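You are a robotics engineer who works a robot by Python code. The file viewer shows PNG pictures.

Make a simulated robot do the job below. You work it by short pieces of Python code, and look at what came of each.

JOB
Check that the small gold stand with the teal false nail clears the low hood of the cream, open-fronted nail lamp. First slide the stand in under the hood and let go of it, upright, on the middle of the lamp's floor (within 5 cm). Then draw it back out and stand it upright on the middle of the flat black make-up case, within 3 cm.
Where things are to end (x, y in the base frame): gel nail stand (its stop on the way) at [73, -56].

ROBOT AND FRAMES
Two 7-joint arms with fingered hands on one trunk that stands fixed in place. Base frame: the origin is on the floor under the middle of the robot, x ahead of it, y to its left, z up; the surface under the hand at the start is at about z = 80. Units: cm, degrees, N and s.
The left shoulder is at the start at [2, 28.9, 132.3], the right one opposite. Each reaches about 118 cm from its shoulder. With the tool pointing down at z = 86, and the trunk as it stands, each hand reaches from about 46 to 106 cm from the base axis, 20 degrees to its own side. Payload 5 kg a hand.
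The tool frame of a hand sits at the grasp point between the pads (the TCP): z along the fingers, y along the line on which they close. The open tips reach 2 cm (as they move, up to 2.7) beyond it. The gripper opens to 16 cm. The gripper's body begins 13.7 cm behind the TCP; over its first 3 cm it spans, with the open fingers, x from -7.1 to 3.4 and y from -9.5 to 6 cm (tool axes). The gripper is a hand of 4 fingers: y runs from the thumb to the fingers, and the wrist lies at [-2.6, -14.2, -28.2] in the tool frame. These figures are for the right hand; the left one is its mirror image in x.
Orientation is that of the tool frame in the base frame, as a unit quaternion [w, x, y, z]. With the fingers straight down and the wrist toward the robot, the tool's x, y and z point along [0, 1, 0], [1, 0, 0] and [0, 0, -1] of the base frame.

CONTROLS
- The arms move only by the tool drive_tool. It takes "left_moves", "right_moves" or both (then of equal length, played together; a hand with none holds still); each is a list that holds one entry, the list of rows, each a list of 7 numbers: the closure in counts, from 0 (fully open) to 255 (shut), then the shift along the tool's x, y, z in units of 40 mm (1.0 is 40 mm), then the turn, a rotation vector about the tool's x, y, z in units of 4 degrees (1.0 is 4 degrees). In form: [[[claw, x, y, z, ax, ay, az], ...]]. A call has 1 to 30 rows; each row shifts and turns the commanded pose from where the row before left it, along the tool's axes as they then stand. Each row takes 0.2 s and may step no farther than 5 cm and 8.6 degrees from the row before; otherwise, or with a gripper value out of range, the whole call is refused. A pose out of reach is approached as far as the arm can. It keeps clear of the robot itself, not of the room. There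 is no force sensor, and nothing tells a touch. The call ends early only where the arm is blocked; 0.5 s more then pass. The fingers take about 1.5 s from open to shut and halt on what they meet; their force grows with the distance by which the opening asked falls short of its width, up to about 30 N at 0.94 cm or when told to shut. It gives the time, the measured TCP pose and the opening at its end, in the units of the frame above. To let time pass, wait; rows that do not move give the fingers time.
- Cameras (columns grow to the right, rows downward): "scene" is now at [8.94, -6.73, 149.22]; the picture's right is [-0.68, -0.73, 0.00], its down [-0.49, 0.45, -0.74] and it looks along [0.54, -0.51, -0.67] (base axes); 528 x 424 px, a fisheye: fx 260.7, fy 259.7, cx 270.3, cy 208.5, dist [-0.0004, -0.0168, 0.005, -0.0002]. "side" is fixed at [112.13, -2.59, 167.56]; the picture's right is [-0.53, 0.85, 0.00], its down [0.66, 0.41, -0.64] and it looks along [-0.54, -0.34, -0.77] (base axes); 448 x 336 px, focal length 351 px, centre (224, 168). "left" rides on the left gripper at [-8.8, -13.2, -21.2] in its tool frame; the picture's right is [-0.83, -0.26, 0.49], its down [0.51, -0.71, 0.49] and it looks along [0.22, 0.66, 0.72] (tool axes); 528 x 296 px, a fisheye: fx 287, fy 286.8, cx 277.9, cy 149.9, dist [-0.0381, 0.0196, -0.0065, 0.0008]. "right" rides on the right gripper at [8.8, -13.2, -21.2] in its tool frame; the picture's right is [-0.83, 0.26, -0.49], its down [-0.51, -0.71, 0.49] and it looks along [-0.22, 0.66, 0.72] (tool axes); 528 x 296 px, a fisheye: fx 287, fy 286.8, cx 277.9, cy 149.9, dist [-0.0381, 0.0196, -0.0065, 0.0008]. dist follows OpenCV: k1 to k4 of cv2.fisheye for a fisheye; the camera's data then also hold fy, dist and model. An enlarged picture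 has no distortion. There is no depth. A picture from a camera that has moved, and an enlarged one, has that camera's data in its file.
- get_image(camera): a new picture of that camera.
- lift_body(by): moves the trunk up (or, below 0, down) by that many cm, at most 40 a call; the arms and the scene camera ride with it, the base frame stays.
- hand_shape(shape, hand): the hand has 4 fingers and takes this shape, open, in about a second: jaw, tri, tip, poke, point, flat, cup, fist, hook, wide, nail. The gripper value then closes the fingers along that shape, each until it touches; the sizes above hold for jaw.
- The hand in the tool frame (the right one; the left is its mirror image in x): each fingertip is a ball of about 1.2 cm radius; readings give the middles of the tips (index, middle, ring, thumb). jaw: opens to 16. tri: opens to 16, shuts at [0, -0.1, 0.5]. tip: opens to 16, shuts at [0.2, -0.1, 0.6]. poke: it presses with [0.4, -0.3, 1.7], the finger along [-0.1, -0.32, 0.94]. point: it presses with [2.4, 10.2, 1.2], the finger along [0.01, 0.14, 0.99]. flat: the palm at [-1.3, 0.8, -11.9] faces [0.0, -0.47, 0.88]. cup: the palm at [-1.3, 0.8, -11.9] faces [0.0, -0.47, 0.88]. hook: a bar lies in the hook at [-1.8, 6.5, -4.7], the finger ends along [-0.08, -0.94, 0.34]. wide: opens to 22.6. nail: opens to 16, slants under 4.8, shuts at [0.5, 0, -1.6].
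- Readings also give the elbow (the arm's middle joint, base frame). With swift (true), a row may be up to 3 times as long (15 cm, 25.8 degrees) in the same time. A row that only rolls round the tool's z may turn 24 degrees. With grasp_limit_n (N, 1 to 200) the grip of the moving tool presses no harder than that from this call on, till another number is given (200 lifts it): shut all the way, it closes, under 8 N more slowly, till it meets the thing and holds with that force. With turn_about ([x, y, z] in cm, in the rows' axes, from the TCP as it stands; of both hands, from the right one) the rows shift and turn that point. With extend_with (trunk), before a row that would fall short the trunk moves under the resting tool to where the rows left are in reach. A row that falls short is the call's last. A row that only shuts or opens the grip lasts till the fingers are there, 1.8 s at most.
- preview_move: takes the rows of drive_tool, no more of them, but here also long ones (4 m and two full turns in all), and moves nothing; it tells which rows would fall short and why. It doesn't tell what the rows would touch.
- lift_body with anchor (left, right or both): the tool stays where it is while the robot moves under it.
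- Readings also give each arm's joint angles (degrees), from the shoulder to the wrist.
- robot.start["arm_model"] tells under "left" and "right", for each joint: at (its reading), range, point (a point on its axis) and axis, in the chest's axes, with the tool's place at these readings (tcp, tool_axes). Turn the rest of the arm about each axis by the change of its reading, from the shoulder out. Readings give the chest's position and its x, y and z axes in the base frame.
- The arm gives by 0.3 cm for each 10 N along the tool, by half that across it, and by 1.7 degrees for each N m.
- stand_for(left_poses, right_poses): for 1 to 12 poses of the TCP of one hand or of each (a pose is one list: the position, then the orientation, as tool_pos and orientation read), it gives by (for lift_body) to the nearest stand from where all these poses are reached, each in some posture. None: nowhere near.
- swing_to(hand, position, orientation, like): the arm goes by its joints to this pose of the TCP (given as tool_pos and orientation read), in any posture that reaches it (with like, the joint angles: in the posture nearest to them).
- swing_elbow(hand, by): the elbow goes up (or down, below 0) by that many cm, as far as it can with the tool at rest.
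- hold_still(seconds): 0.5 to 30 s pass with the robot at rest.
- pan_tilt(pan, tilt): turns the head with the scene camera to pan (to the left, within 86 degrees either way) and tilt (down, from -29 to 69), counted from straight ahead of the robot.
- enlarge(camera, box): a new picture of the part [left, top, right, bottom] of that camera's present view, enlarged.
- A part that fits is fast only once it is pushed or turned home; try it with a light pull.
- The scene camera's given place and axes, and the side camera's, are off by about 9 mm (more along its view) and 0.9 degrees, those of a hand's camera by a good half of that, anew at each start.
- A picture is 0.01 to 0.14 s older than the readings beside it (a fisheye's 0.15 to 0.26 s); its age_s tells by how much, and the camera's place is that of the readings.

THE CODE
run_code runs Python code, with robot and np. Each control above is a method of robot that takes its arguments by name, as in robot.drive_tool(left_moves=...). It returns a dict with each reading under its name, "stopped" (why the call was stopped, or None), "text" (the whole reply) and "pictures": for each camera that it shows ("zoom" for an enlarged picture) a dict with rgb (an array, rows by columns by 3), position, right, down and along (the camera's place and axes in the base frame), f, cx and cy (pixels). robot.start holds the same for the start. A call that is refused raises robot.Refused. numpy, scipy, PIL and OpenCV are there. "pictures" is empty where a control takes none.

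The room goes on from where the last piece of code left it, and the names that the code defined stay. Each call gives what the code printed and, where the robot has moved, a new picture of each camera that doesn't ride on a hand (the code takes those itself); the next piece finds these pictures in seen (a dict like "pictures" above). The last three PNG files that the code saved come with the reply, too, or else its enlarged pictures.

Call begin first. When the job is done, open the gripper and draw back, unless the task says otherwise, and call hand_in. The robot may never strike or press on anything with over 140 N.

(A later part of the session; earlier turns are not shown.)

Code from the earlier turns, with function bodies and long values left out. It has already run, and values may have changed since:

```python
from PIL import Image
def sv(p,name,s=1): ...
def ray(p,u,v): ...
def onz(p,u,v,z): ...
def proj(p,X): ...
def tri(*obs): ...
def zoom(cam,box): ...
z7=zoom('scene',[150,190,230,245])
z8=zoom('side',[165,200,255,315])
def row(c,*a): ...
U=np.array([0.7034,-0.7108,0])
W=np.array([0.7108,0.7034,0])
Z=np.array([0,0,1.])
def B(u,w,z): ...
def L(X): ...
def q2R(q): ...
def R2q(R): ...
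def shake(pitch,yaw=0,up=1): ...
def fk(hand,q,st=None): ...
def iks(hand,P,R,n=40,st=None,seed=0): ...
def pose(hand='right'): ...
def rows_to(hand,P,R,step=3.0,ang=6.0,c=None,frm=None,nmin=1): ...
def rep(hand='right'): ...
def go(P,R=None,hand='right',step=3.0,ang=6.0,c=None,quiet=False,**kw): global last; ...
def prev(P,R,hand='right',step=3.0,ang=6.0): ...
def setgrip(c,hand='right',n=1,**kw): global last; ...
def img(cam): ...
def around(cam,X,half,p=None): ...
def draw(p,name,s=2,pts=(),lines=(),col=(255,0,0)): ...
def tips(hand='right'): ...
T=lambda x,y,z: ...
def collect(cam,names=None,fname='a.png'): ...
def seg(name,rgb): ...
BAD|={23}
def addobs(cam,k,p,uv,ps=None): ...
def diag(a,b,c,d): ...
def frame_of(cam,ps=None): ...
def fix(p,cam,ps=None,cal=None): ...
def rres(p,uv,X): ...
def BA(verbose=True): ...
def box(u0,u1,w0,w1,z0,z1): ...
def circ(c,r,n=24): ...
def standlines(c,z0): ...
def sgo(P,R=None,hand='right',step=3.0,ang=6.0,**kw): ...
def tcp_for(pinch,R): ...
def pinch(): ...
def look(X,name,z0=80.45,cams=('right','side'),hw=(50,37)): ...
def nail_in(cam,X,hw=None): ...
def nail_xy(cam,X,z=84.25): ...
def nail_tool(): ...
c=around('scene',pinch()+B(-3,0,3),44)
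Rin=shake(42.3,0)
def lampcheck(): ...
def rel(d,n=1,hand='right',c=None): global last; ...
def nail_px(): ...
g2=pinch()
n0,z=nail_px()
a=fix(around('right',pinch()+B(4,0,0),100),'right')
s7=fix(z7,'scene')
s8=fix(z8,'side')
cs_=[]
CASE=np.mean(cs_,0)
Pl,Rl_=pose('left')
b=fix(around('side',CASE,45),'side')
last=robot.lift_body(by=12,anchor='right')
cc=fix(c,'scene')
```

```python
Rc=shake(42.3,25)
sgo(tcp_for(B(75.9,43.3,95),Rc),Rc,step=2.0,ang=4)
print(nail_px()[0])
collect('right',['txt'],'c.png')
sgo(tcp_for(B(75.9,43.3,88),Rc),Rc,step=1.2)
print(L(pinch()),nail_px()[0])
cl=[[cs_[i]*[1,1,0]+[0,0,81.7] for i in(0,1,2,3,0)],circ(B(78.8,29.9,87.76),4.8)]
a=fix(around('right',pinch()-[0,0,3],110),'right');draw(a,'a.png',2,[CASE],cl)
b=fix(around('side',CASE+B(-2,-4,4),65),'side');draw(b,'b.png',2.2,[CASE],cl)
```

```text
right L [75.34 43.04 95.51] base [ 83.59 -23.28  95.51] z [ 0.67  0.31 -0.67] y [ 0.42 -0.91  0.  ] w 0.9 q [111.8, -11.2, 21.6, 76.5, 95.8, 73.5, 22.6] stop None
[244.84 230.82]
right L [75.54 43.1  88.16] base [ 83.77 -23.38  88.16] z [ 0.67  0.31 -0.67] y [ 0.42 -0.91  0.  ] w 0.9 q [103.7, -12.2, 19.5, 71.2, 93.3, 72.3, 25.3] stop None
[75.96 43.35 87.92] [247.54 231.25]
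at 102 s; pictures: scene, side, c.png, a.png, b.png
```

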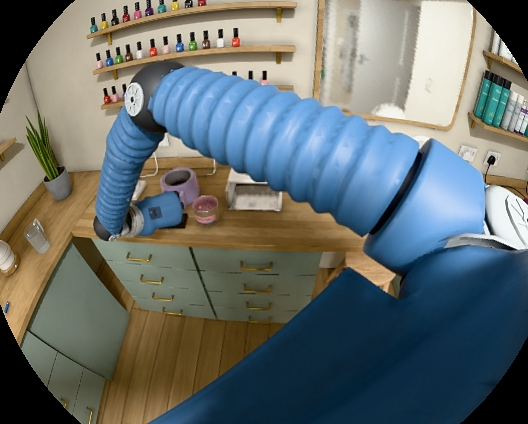

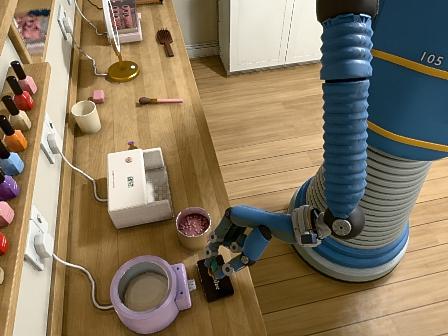

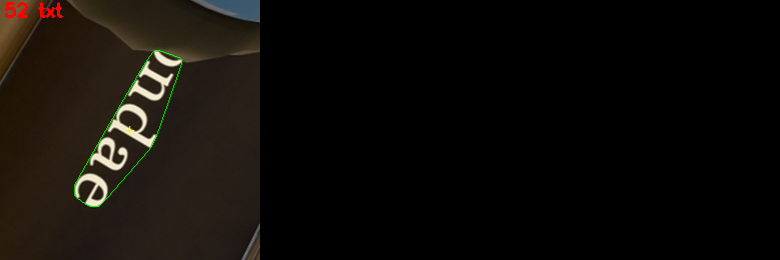

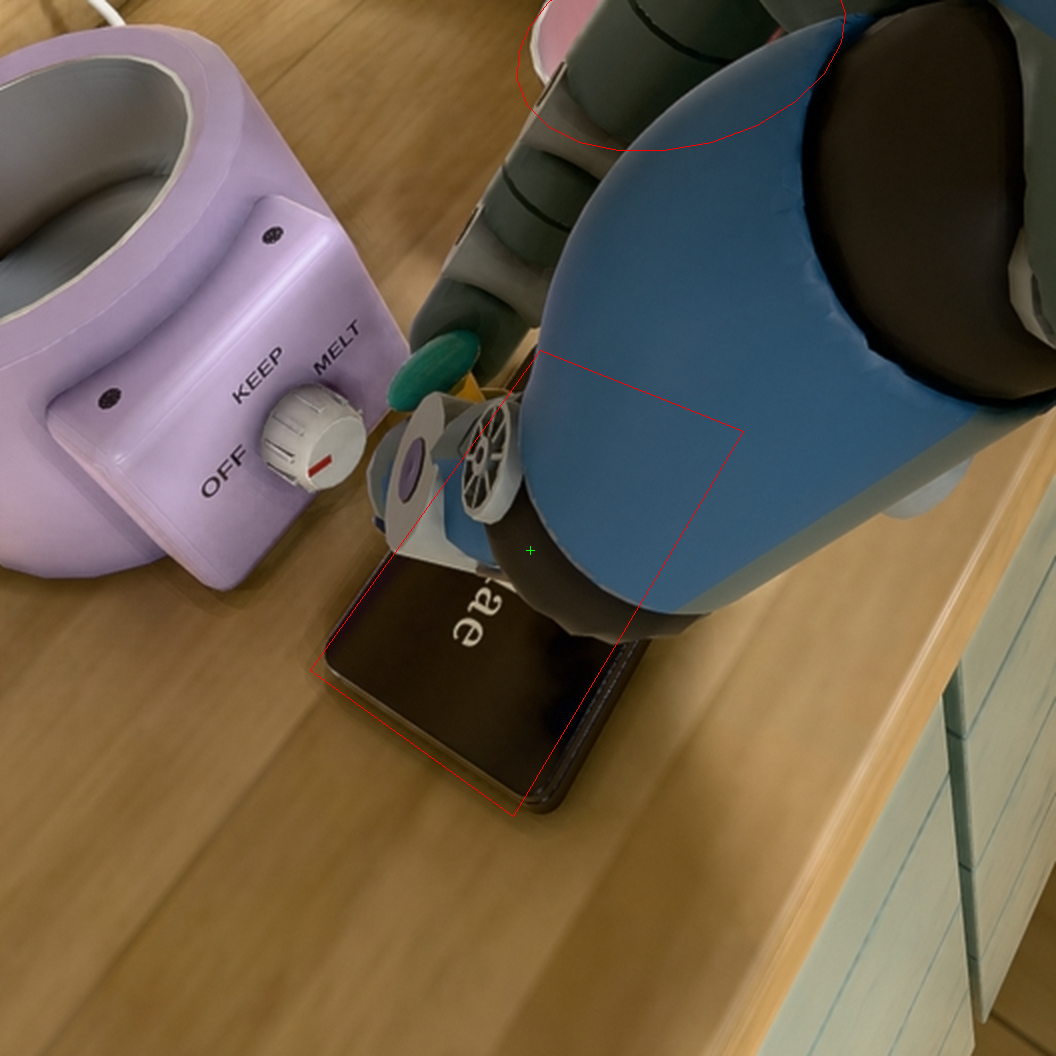

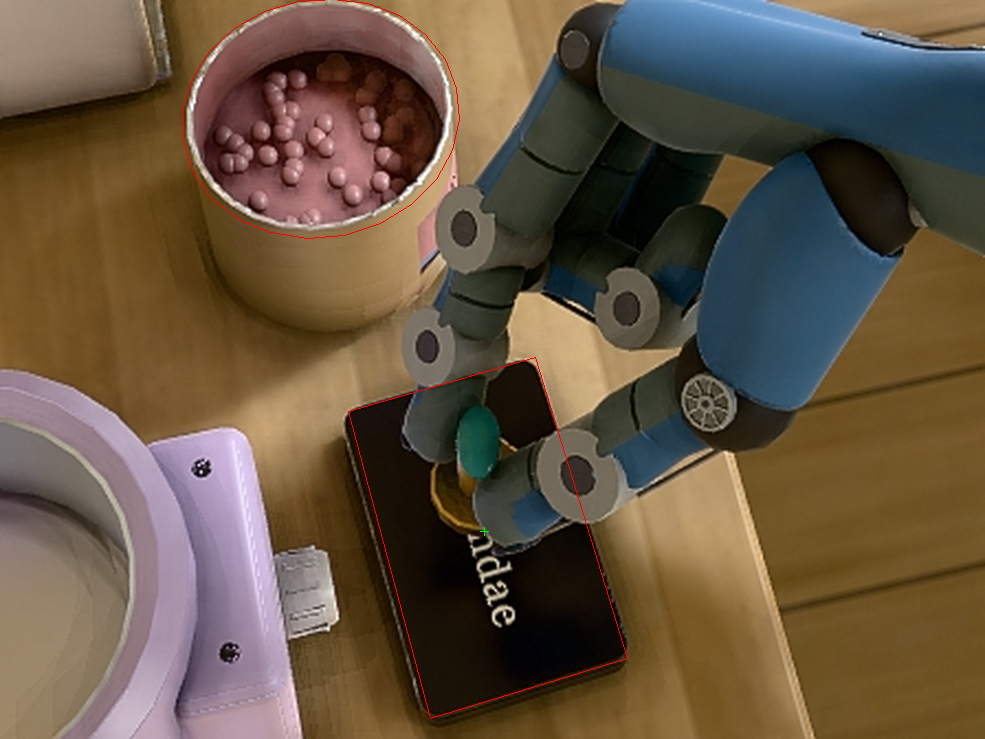

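```python
BAD|={52}
sgo(tcp_for(B(75.85,43.2,84.7),Rc),Rc,step=0.7)
n0=nail_px()[0];print(L(pinch()),n0)
for i in range(9):
    rel([0,0,-0.13]);n,z=nail_px();print(i,L(pinch()),n,n-n0,last['right_width'],last['right_fingertips'][0],last['right_fingertips'][3])
    if np.linalg.norm(n-n0)>3.5: break
sv(z,'a.png',1.5)
b=fix(around('side',CASE+B(-1,-2,2),45),'side');draw(b,'b.png',2.2,[CASE],standlines(pinch(),81.7))
```

```text
right L [75.34 43.09 84.81] base [ 83.62 -23.24  84.81] z [ 0.68  0.32 -0.67] y [ 0.42 -0.91 -0.  ] w 0.9 q [100.0, -12.8, 18.5, 68.7, 92.0, 72.0, 27.1] stop None
[75.76 43.34 84.58] [248.02 231.37]
0 [75.75 43.35 84.65] [246.88 231.29] [-1.14 -0.08] 0.91 [0.34, 1.69, 0.69] [0.1, -1.79, 0.46]
1 [75.81 43.24 84.49] [246.44 230.6 ] [-1.58 -0.77] 0.91 [0.34, 1.69, 0.69] [0.1, -1.79, 0.46]
2 [75.81 43.26 84.48] [246.49 230.54] [-1.53 -0.83] 0.91 [0.34, 1.69, 0.69] [0.1, -1.79, 0.46]
3 [75.81 43.19 84.31] [246.61 230.9 ] [-1.4  -0.46] 0.91 [0.34, 1.69, 0.69] [0.1, -1.79, 0.46]
4 [75.91 43.17 84.09] [246.58 230.71] [-1.43 -0.66] 0.91 [0.34, 1.69, 0.69] [0.1, -1.79, 0.46]
5 [75.89 43.16 84.07] [246.58 231.05] [-1.44 -0.31] 0.91 [0.34, 1.69, 0.69] [0.1, -1.79, 0.46]
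6 [75.74 43.31 83.8 ] [246.63 231.  ] [-1.38 -0.36] 0.91 [0.34, 1.69, 0.69] [0.1, -1.79, 0.46]
7 [75.75 43.29 83.79] [245.55 230.9 ] [-2.47 -0.46] 0.91 [0.34, 1.69, 0.69] [0.1, -1.79, 0.46]
8 [75.9 43.3 83.9] [244.24 230.08] [-3.77 -1.29] 0.92 [0.34, 1.69, 0.69] [0.1, -1.79, 0.46]
at 108 s; pictures: scene, side, a.png, b.png
```

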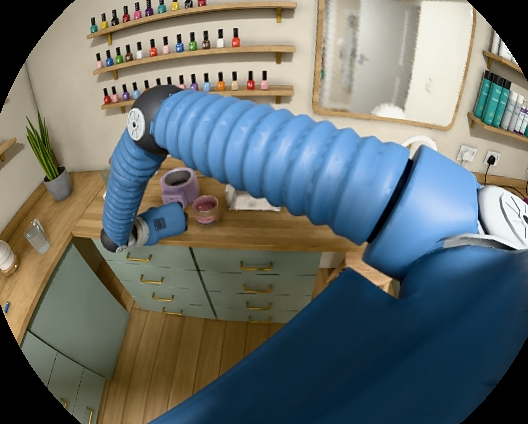

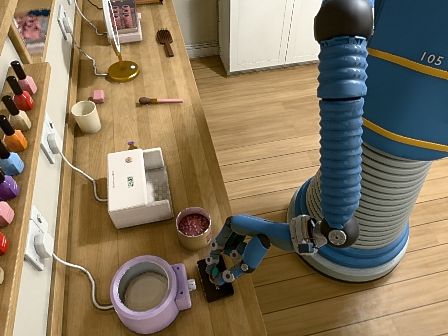

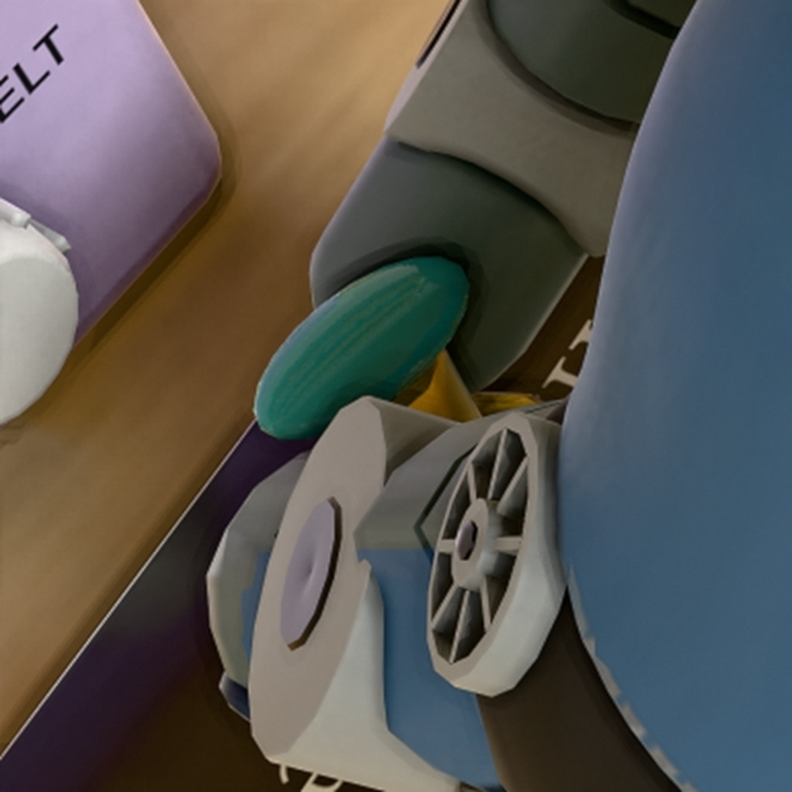

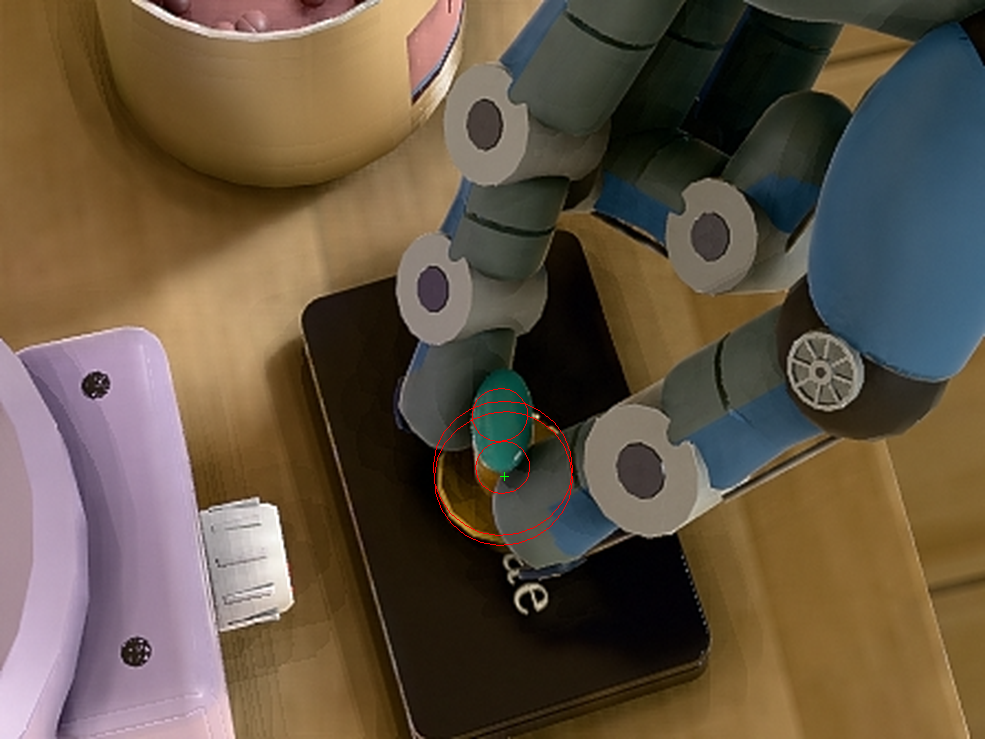

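```python
setgrip(232);setgrip(220);setgrip(205);setgrip(190)
n=nail_xy('right',pinch()+[0,0,1.5],85.3);print('pinch',L(pinch()),'nail',L(n))
a=fix(around('right',pinch()+B(0,0,0.5),55),'right');draw(a,'a.png',1.6,[],standlines(n,81.55))
av=np.cos(np.radians(25))*U+np.sin(np.radians(25))*W
rel(-3.5*av+2.5*Z,5)
rel(-5*av+6*Z,5);rep()
a=fix(around('right',CASE+[0,0,2],70),'right');draw(a,'b.png',1.8,[CASE],cl[:1])
b=fix(around('side',CASE+B(0,0,1),40),'side');draw(b,'c.png',2,[CASE],cl[:1])
```

```text
width 1.26 [[0.24, 1.83, 0.73], [-1.42, -0.49, -9.19], [-4.49, -0.74, -10.28], [0.06, -1.98, 0.43]]
width 2.09 [[0.22, 2.31, 0.71], [-1.61, -0.47, -7.56], [-4.54, -1.07, -8.65], [-0.03, -2.42, 0.49]]
width 2.92 [[0.17, 2.89, 0.63], [-1.62, -0.53, -7.35], [-4.54, -1.07, -8.65], [0.08, -2.94, 0.42]]
width 3.74 [[0.1, 3.21, 0.65], [-1.62, -0.53, -7.35], [-4.54, -1.07, -8.65], [0.03, -3.36, 0.52]]
pinch [75.72 43.17 83.51] nail [75.96 43.03 85.3 ]
right L [67.66 39.42 92.17] base [ 75.61 -20.37  92.17] z [ 0.67  0.32 -0.67] y [ 0.42 -0.91 -0.01] w 3.78 q [111.2, -11.4, 26.6, 87.5, 91.5, 77.9, 35.5] stop None
at 114 s; pictures: scene, side, a.png, b.png, c.png
```

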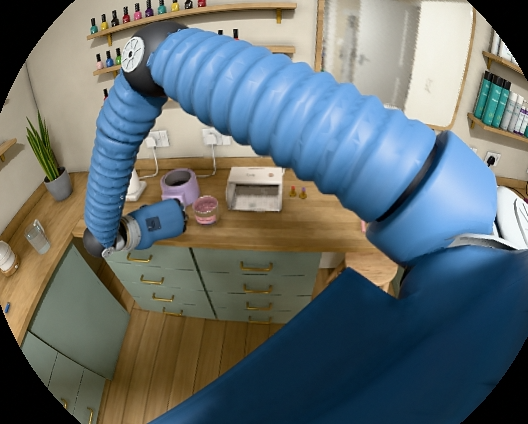

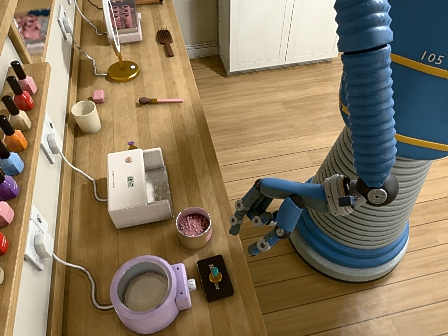

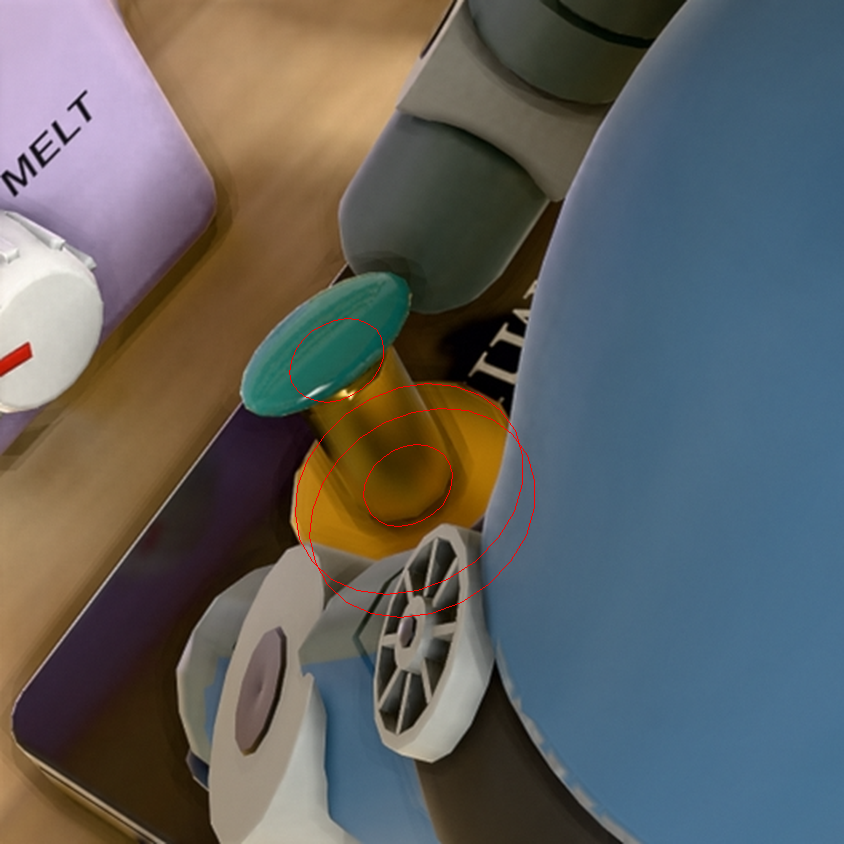

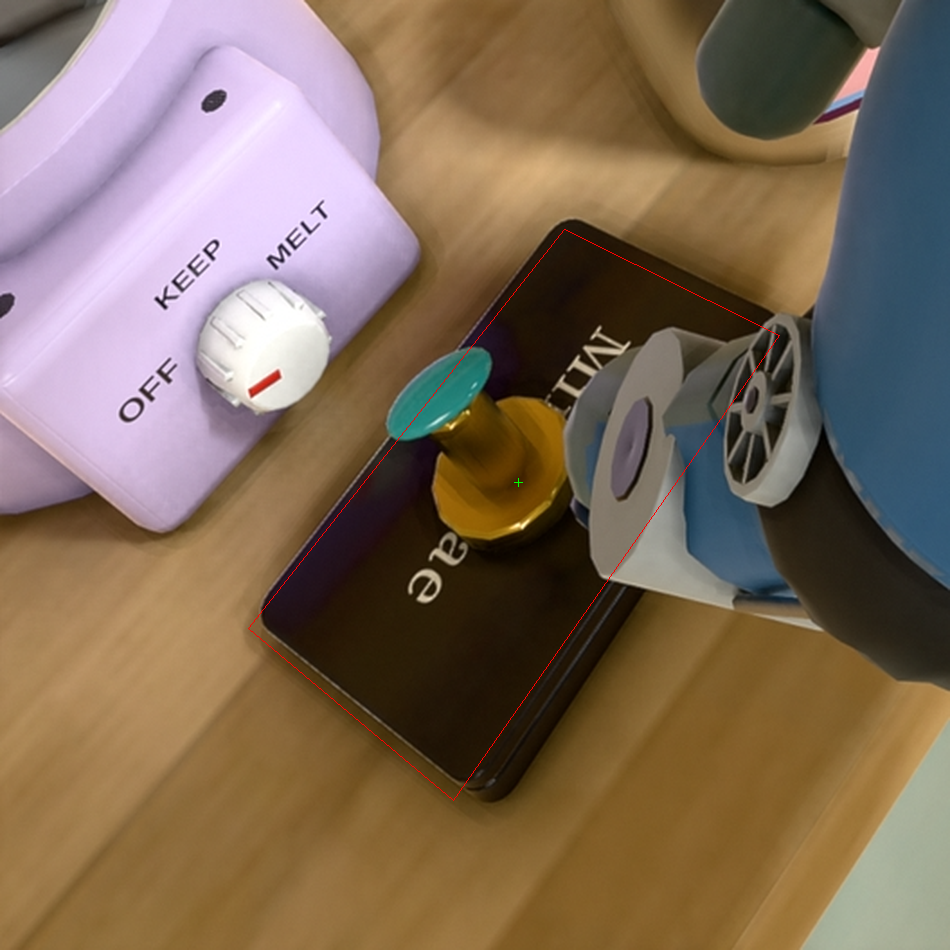

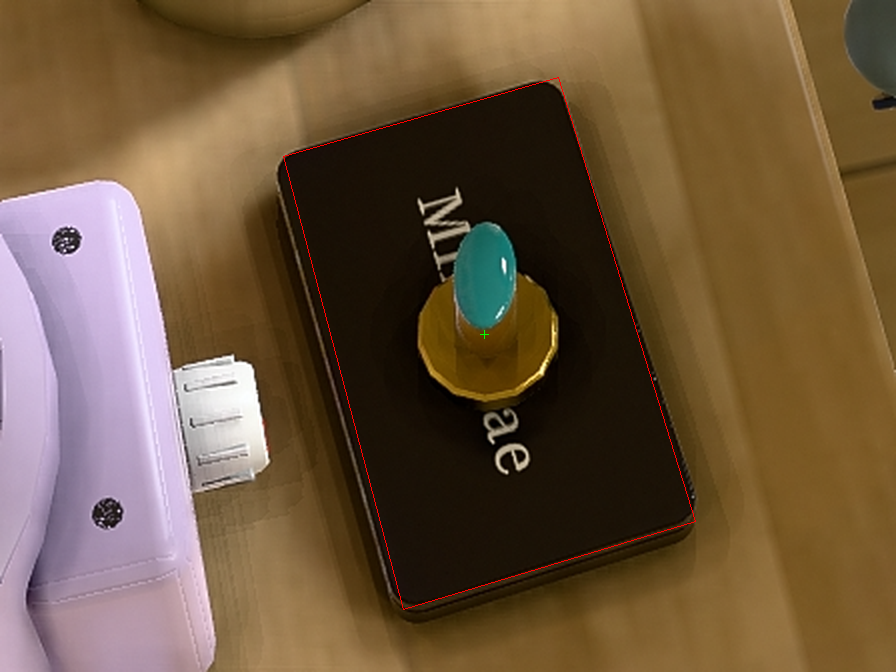

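```python
sgo(tcp_for(B(60,20,106),Rc),Rc,step=2.5)
setgrip(0,n=2,grasp_limit_n=200)
last=robot.hold_still(seconds=3)
n=nail_xy('side',CASE+[0,0,3.7],85.3);print('stand',n,'case',CASE,'offset cm',np.linalg.norm((n-CASE)[:2]),'lamp shift',lampcheck())
s=img('side');Image.fromarray(np.hstack([robot.start['pictures']['side']['rgb'],s['rgb']])).resize((1568,588),Image.LANCZOS).save('a.png')
sv(zoom('side',[95,130,255,335]),'b.png',2)
sv(around('side',CASE+[0,0,1],40),'c.png',1.6)
```

```text
right L [ 59.54  19.64 106.39] base [ 55.84 -28.51 106.39] z [ 0.67  0.32 -0.67] y [ 0.43 -0.9  -0.  ] w 3.78 q [136.5, -2.1, 33.2, 129.4, 93.9, 78.9, 50.9] stop None
width 15.26 [[-0.02, 9.13, 0.43], [-1.62, -0.53, -7.35], [-4.54, -1.07, -8.65], [0.0, -9.3, 0.26]]
stand [ 84.17 -23.33  85.3 ] case [ 84.11 -23.52  81.6 ] offset cm 0.19915000817442394 lamp shift [array([-0.07,  0.04]), None]
at 126 s; pictures: scene, side, a.png, b.png, c.png
```

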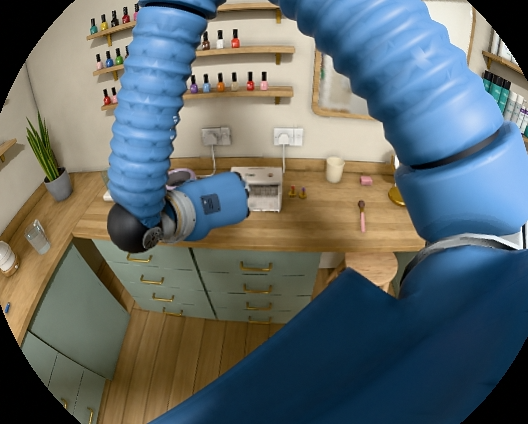

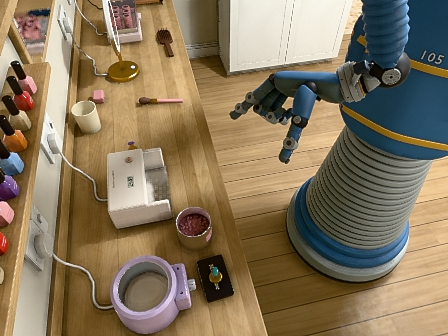

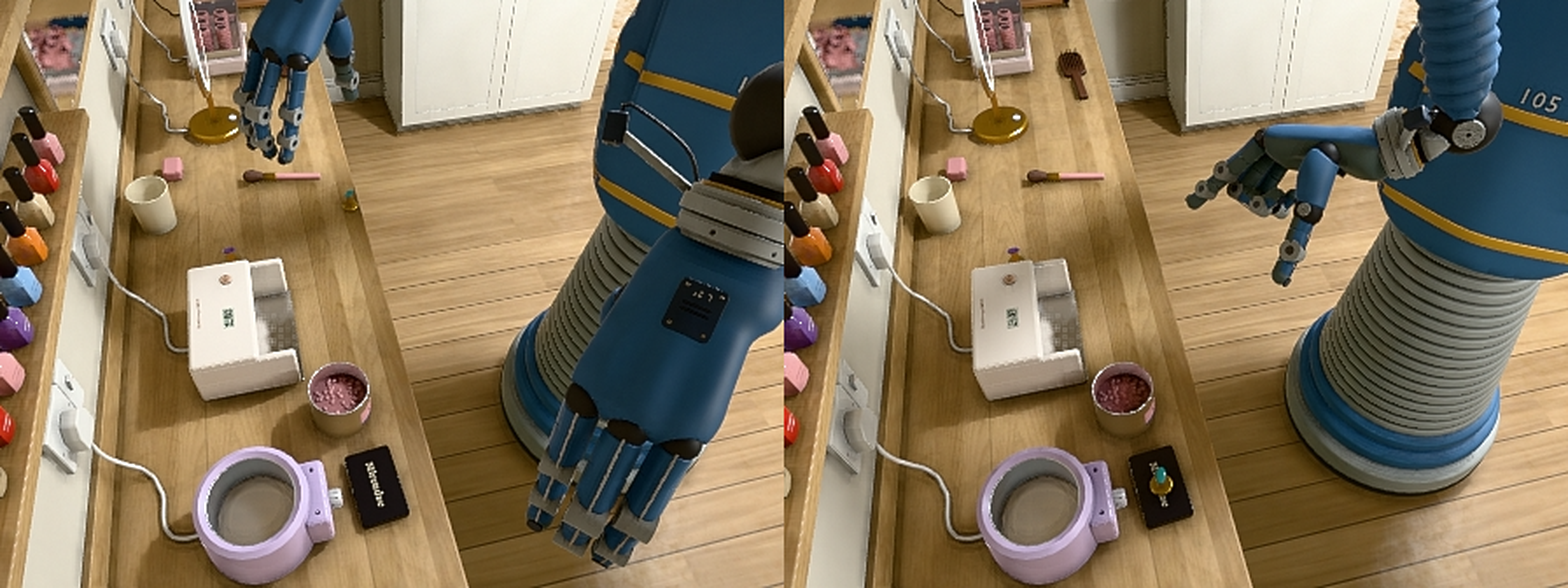

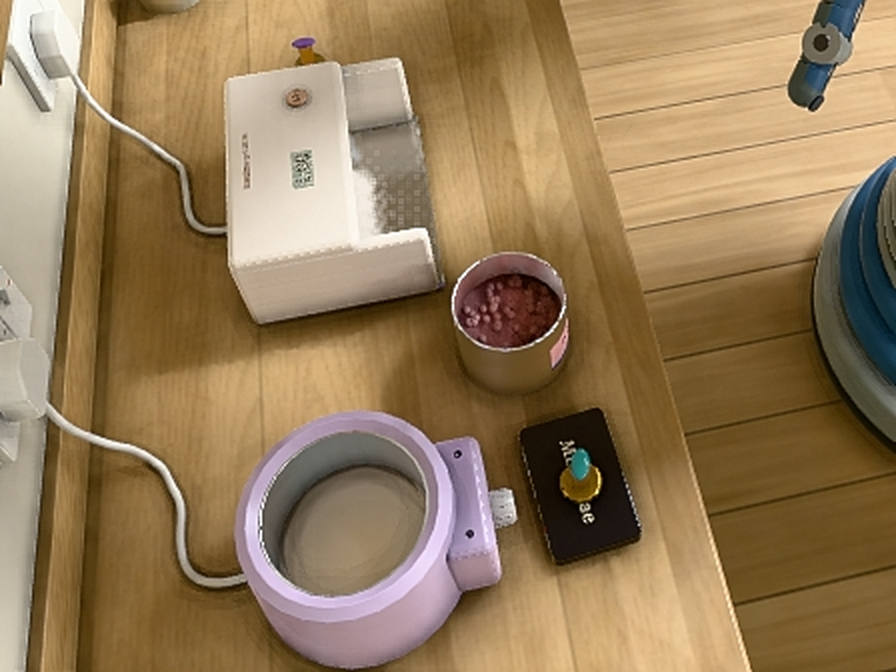

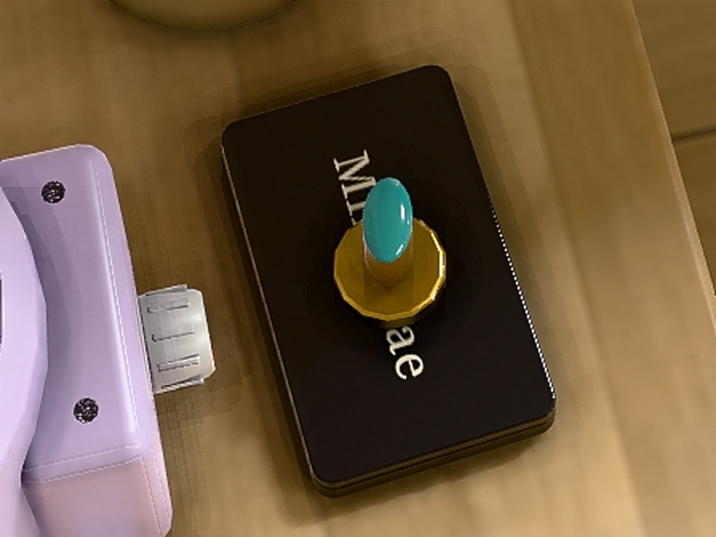

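Request:
hand_in()

```text
Handed in.
```

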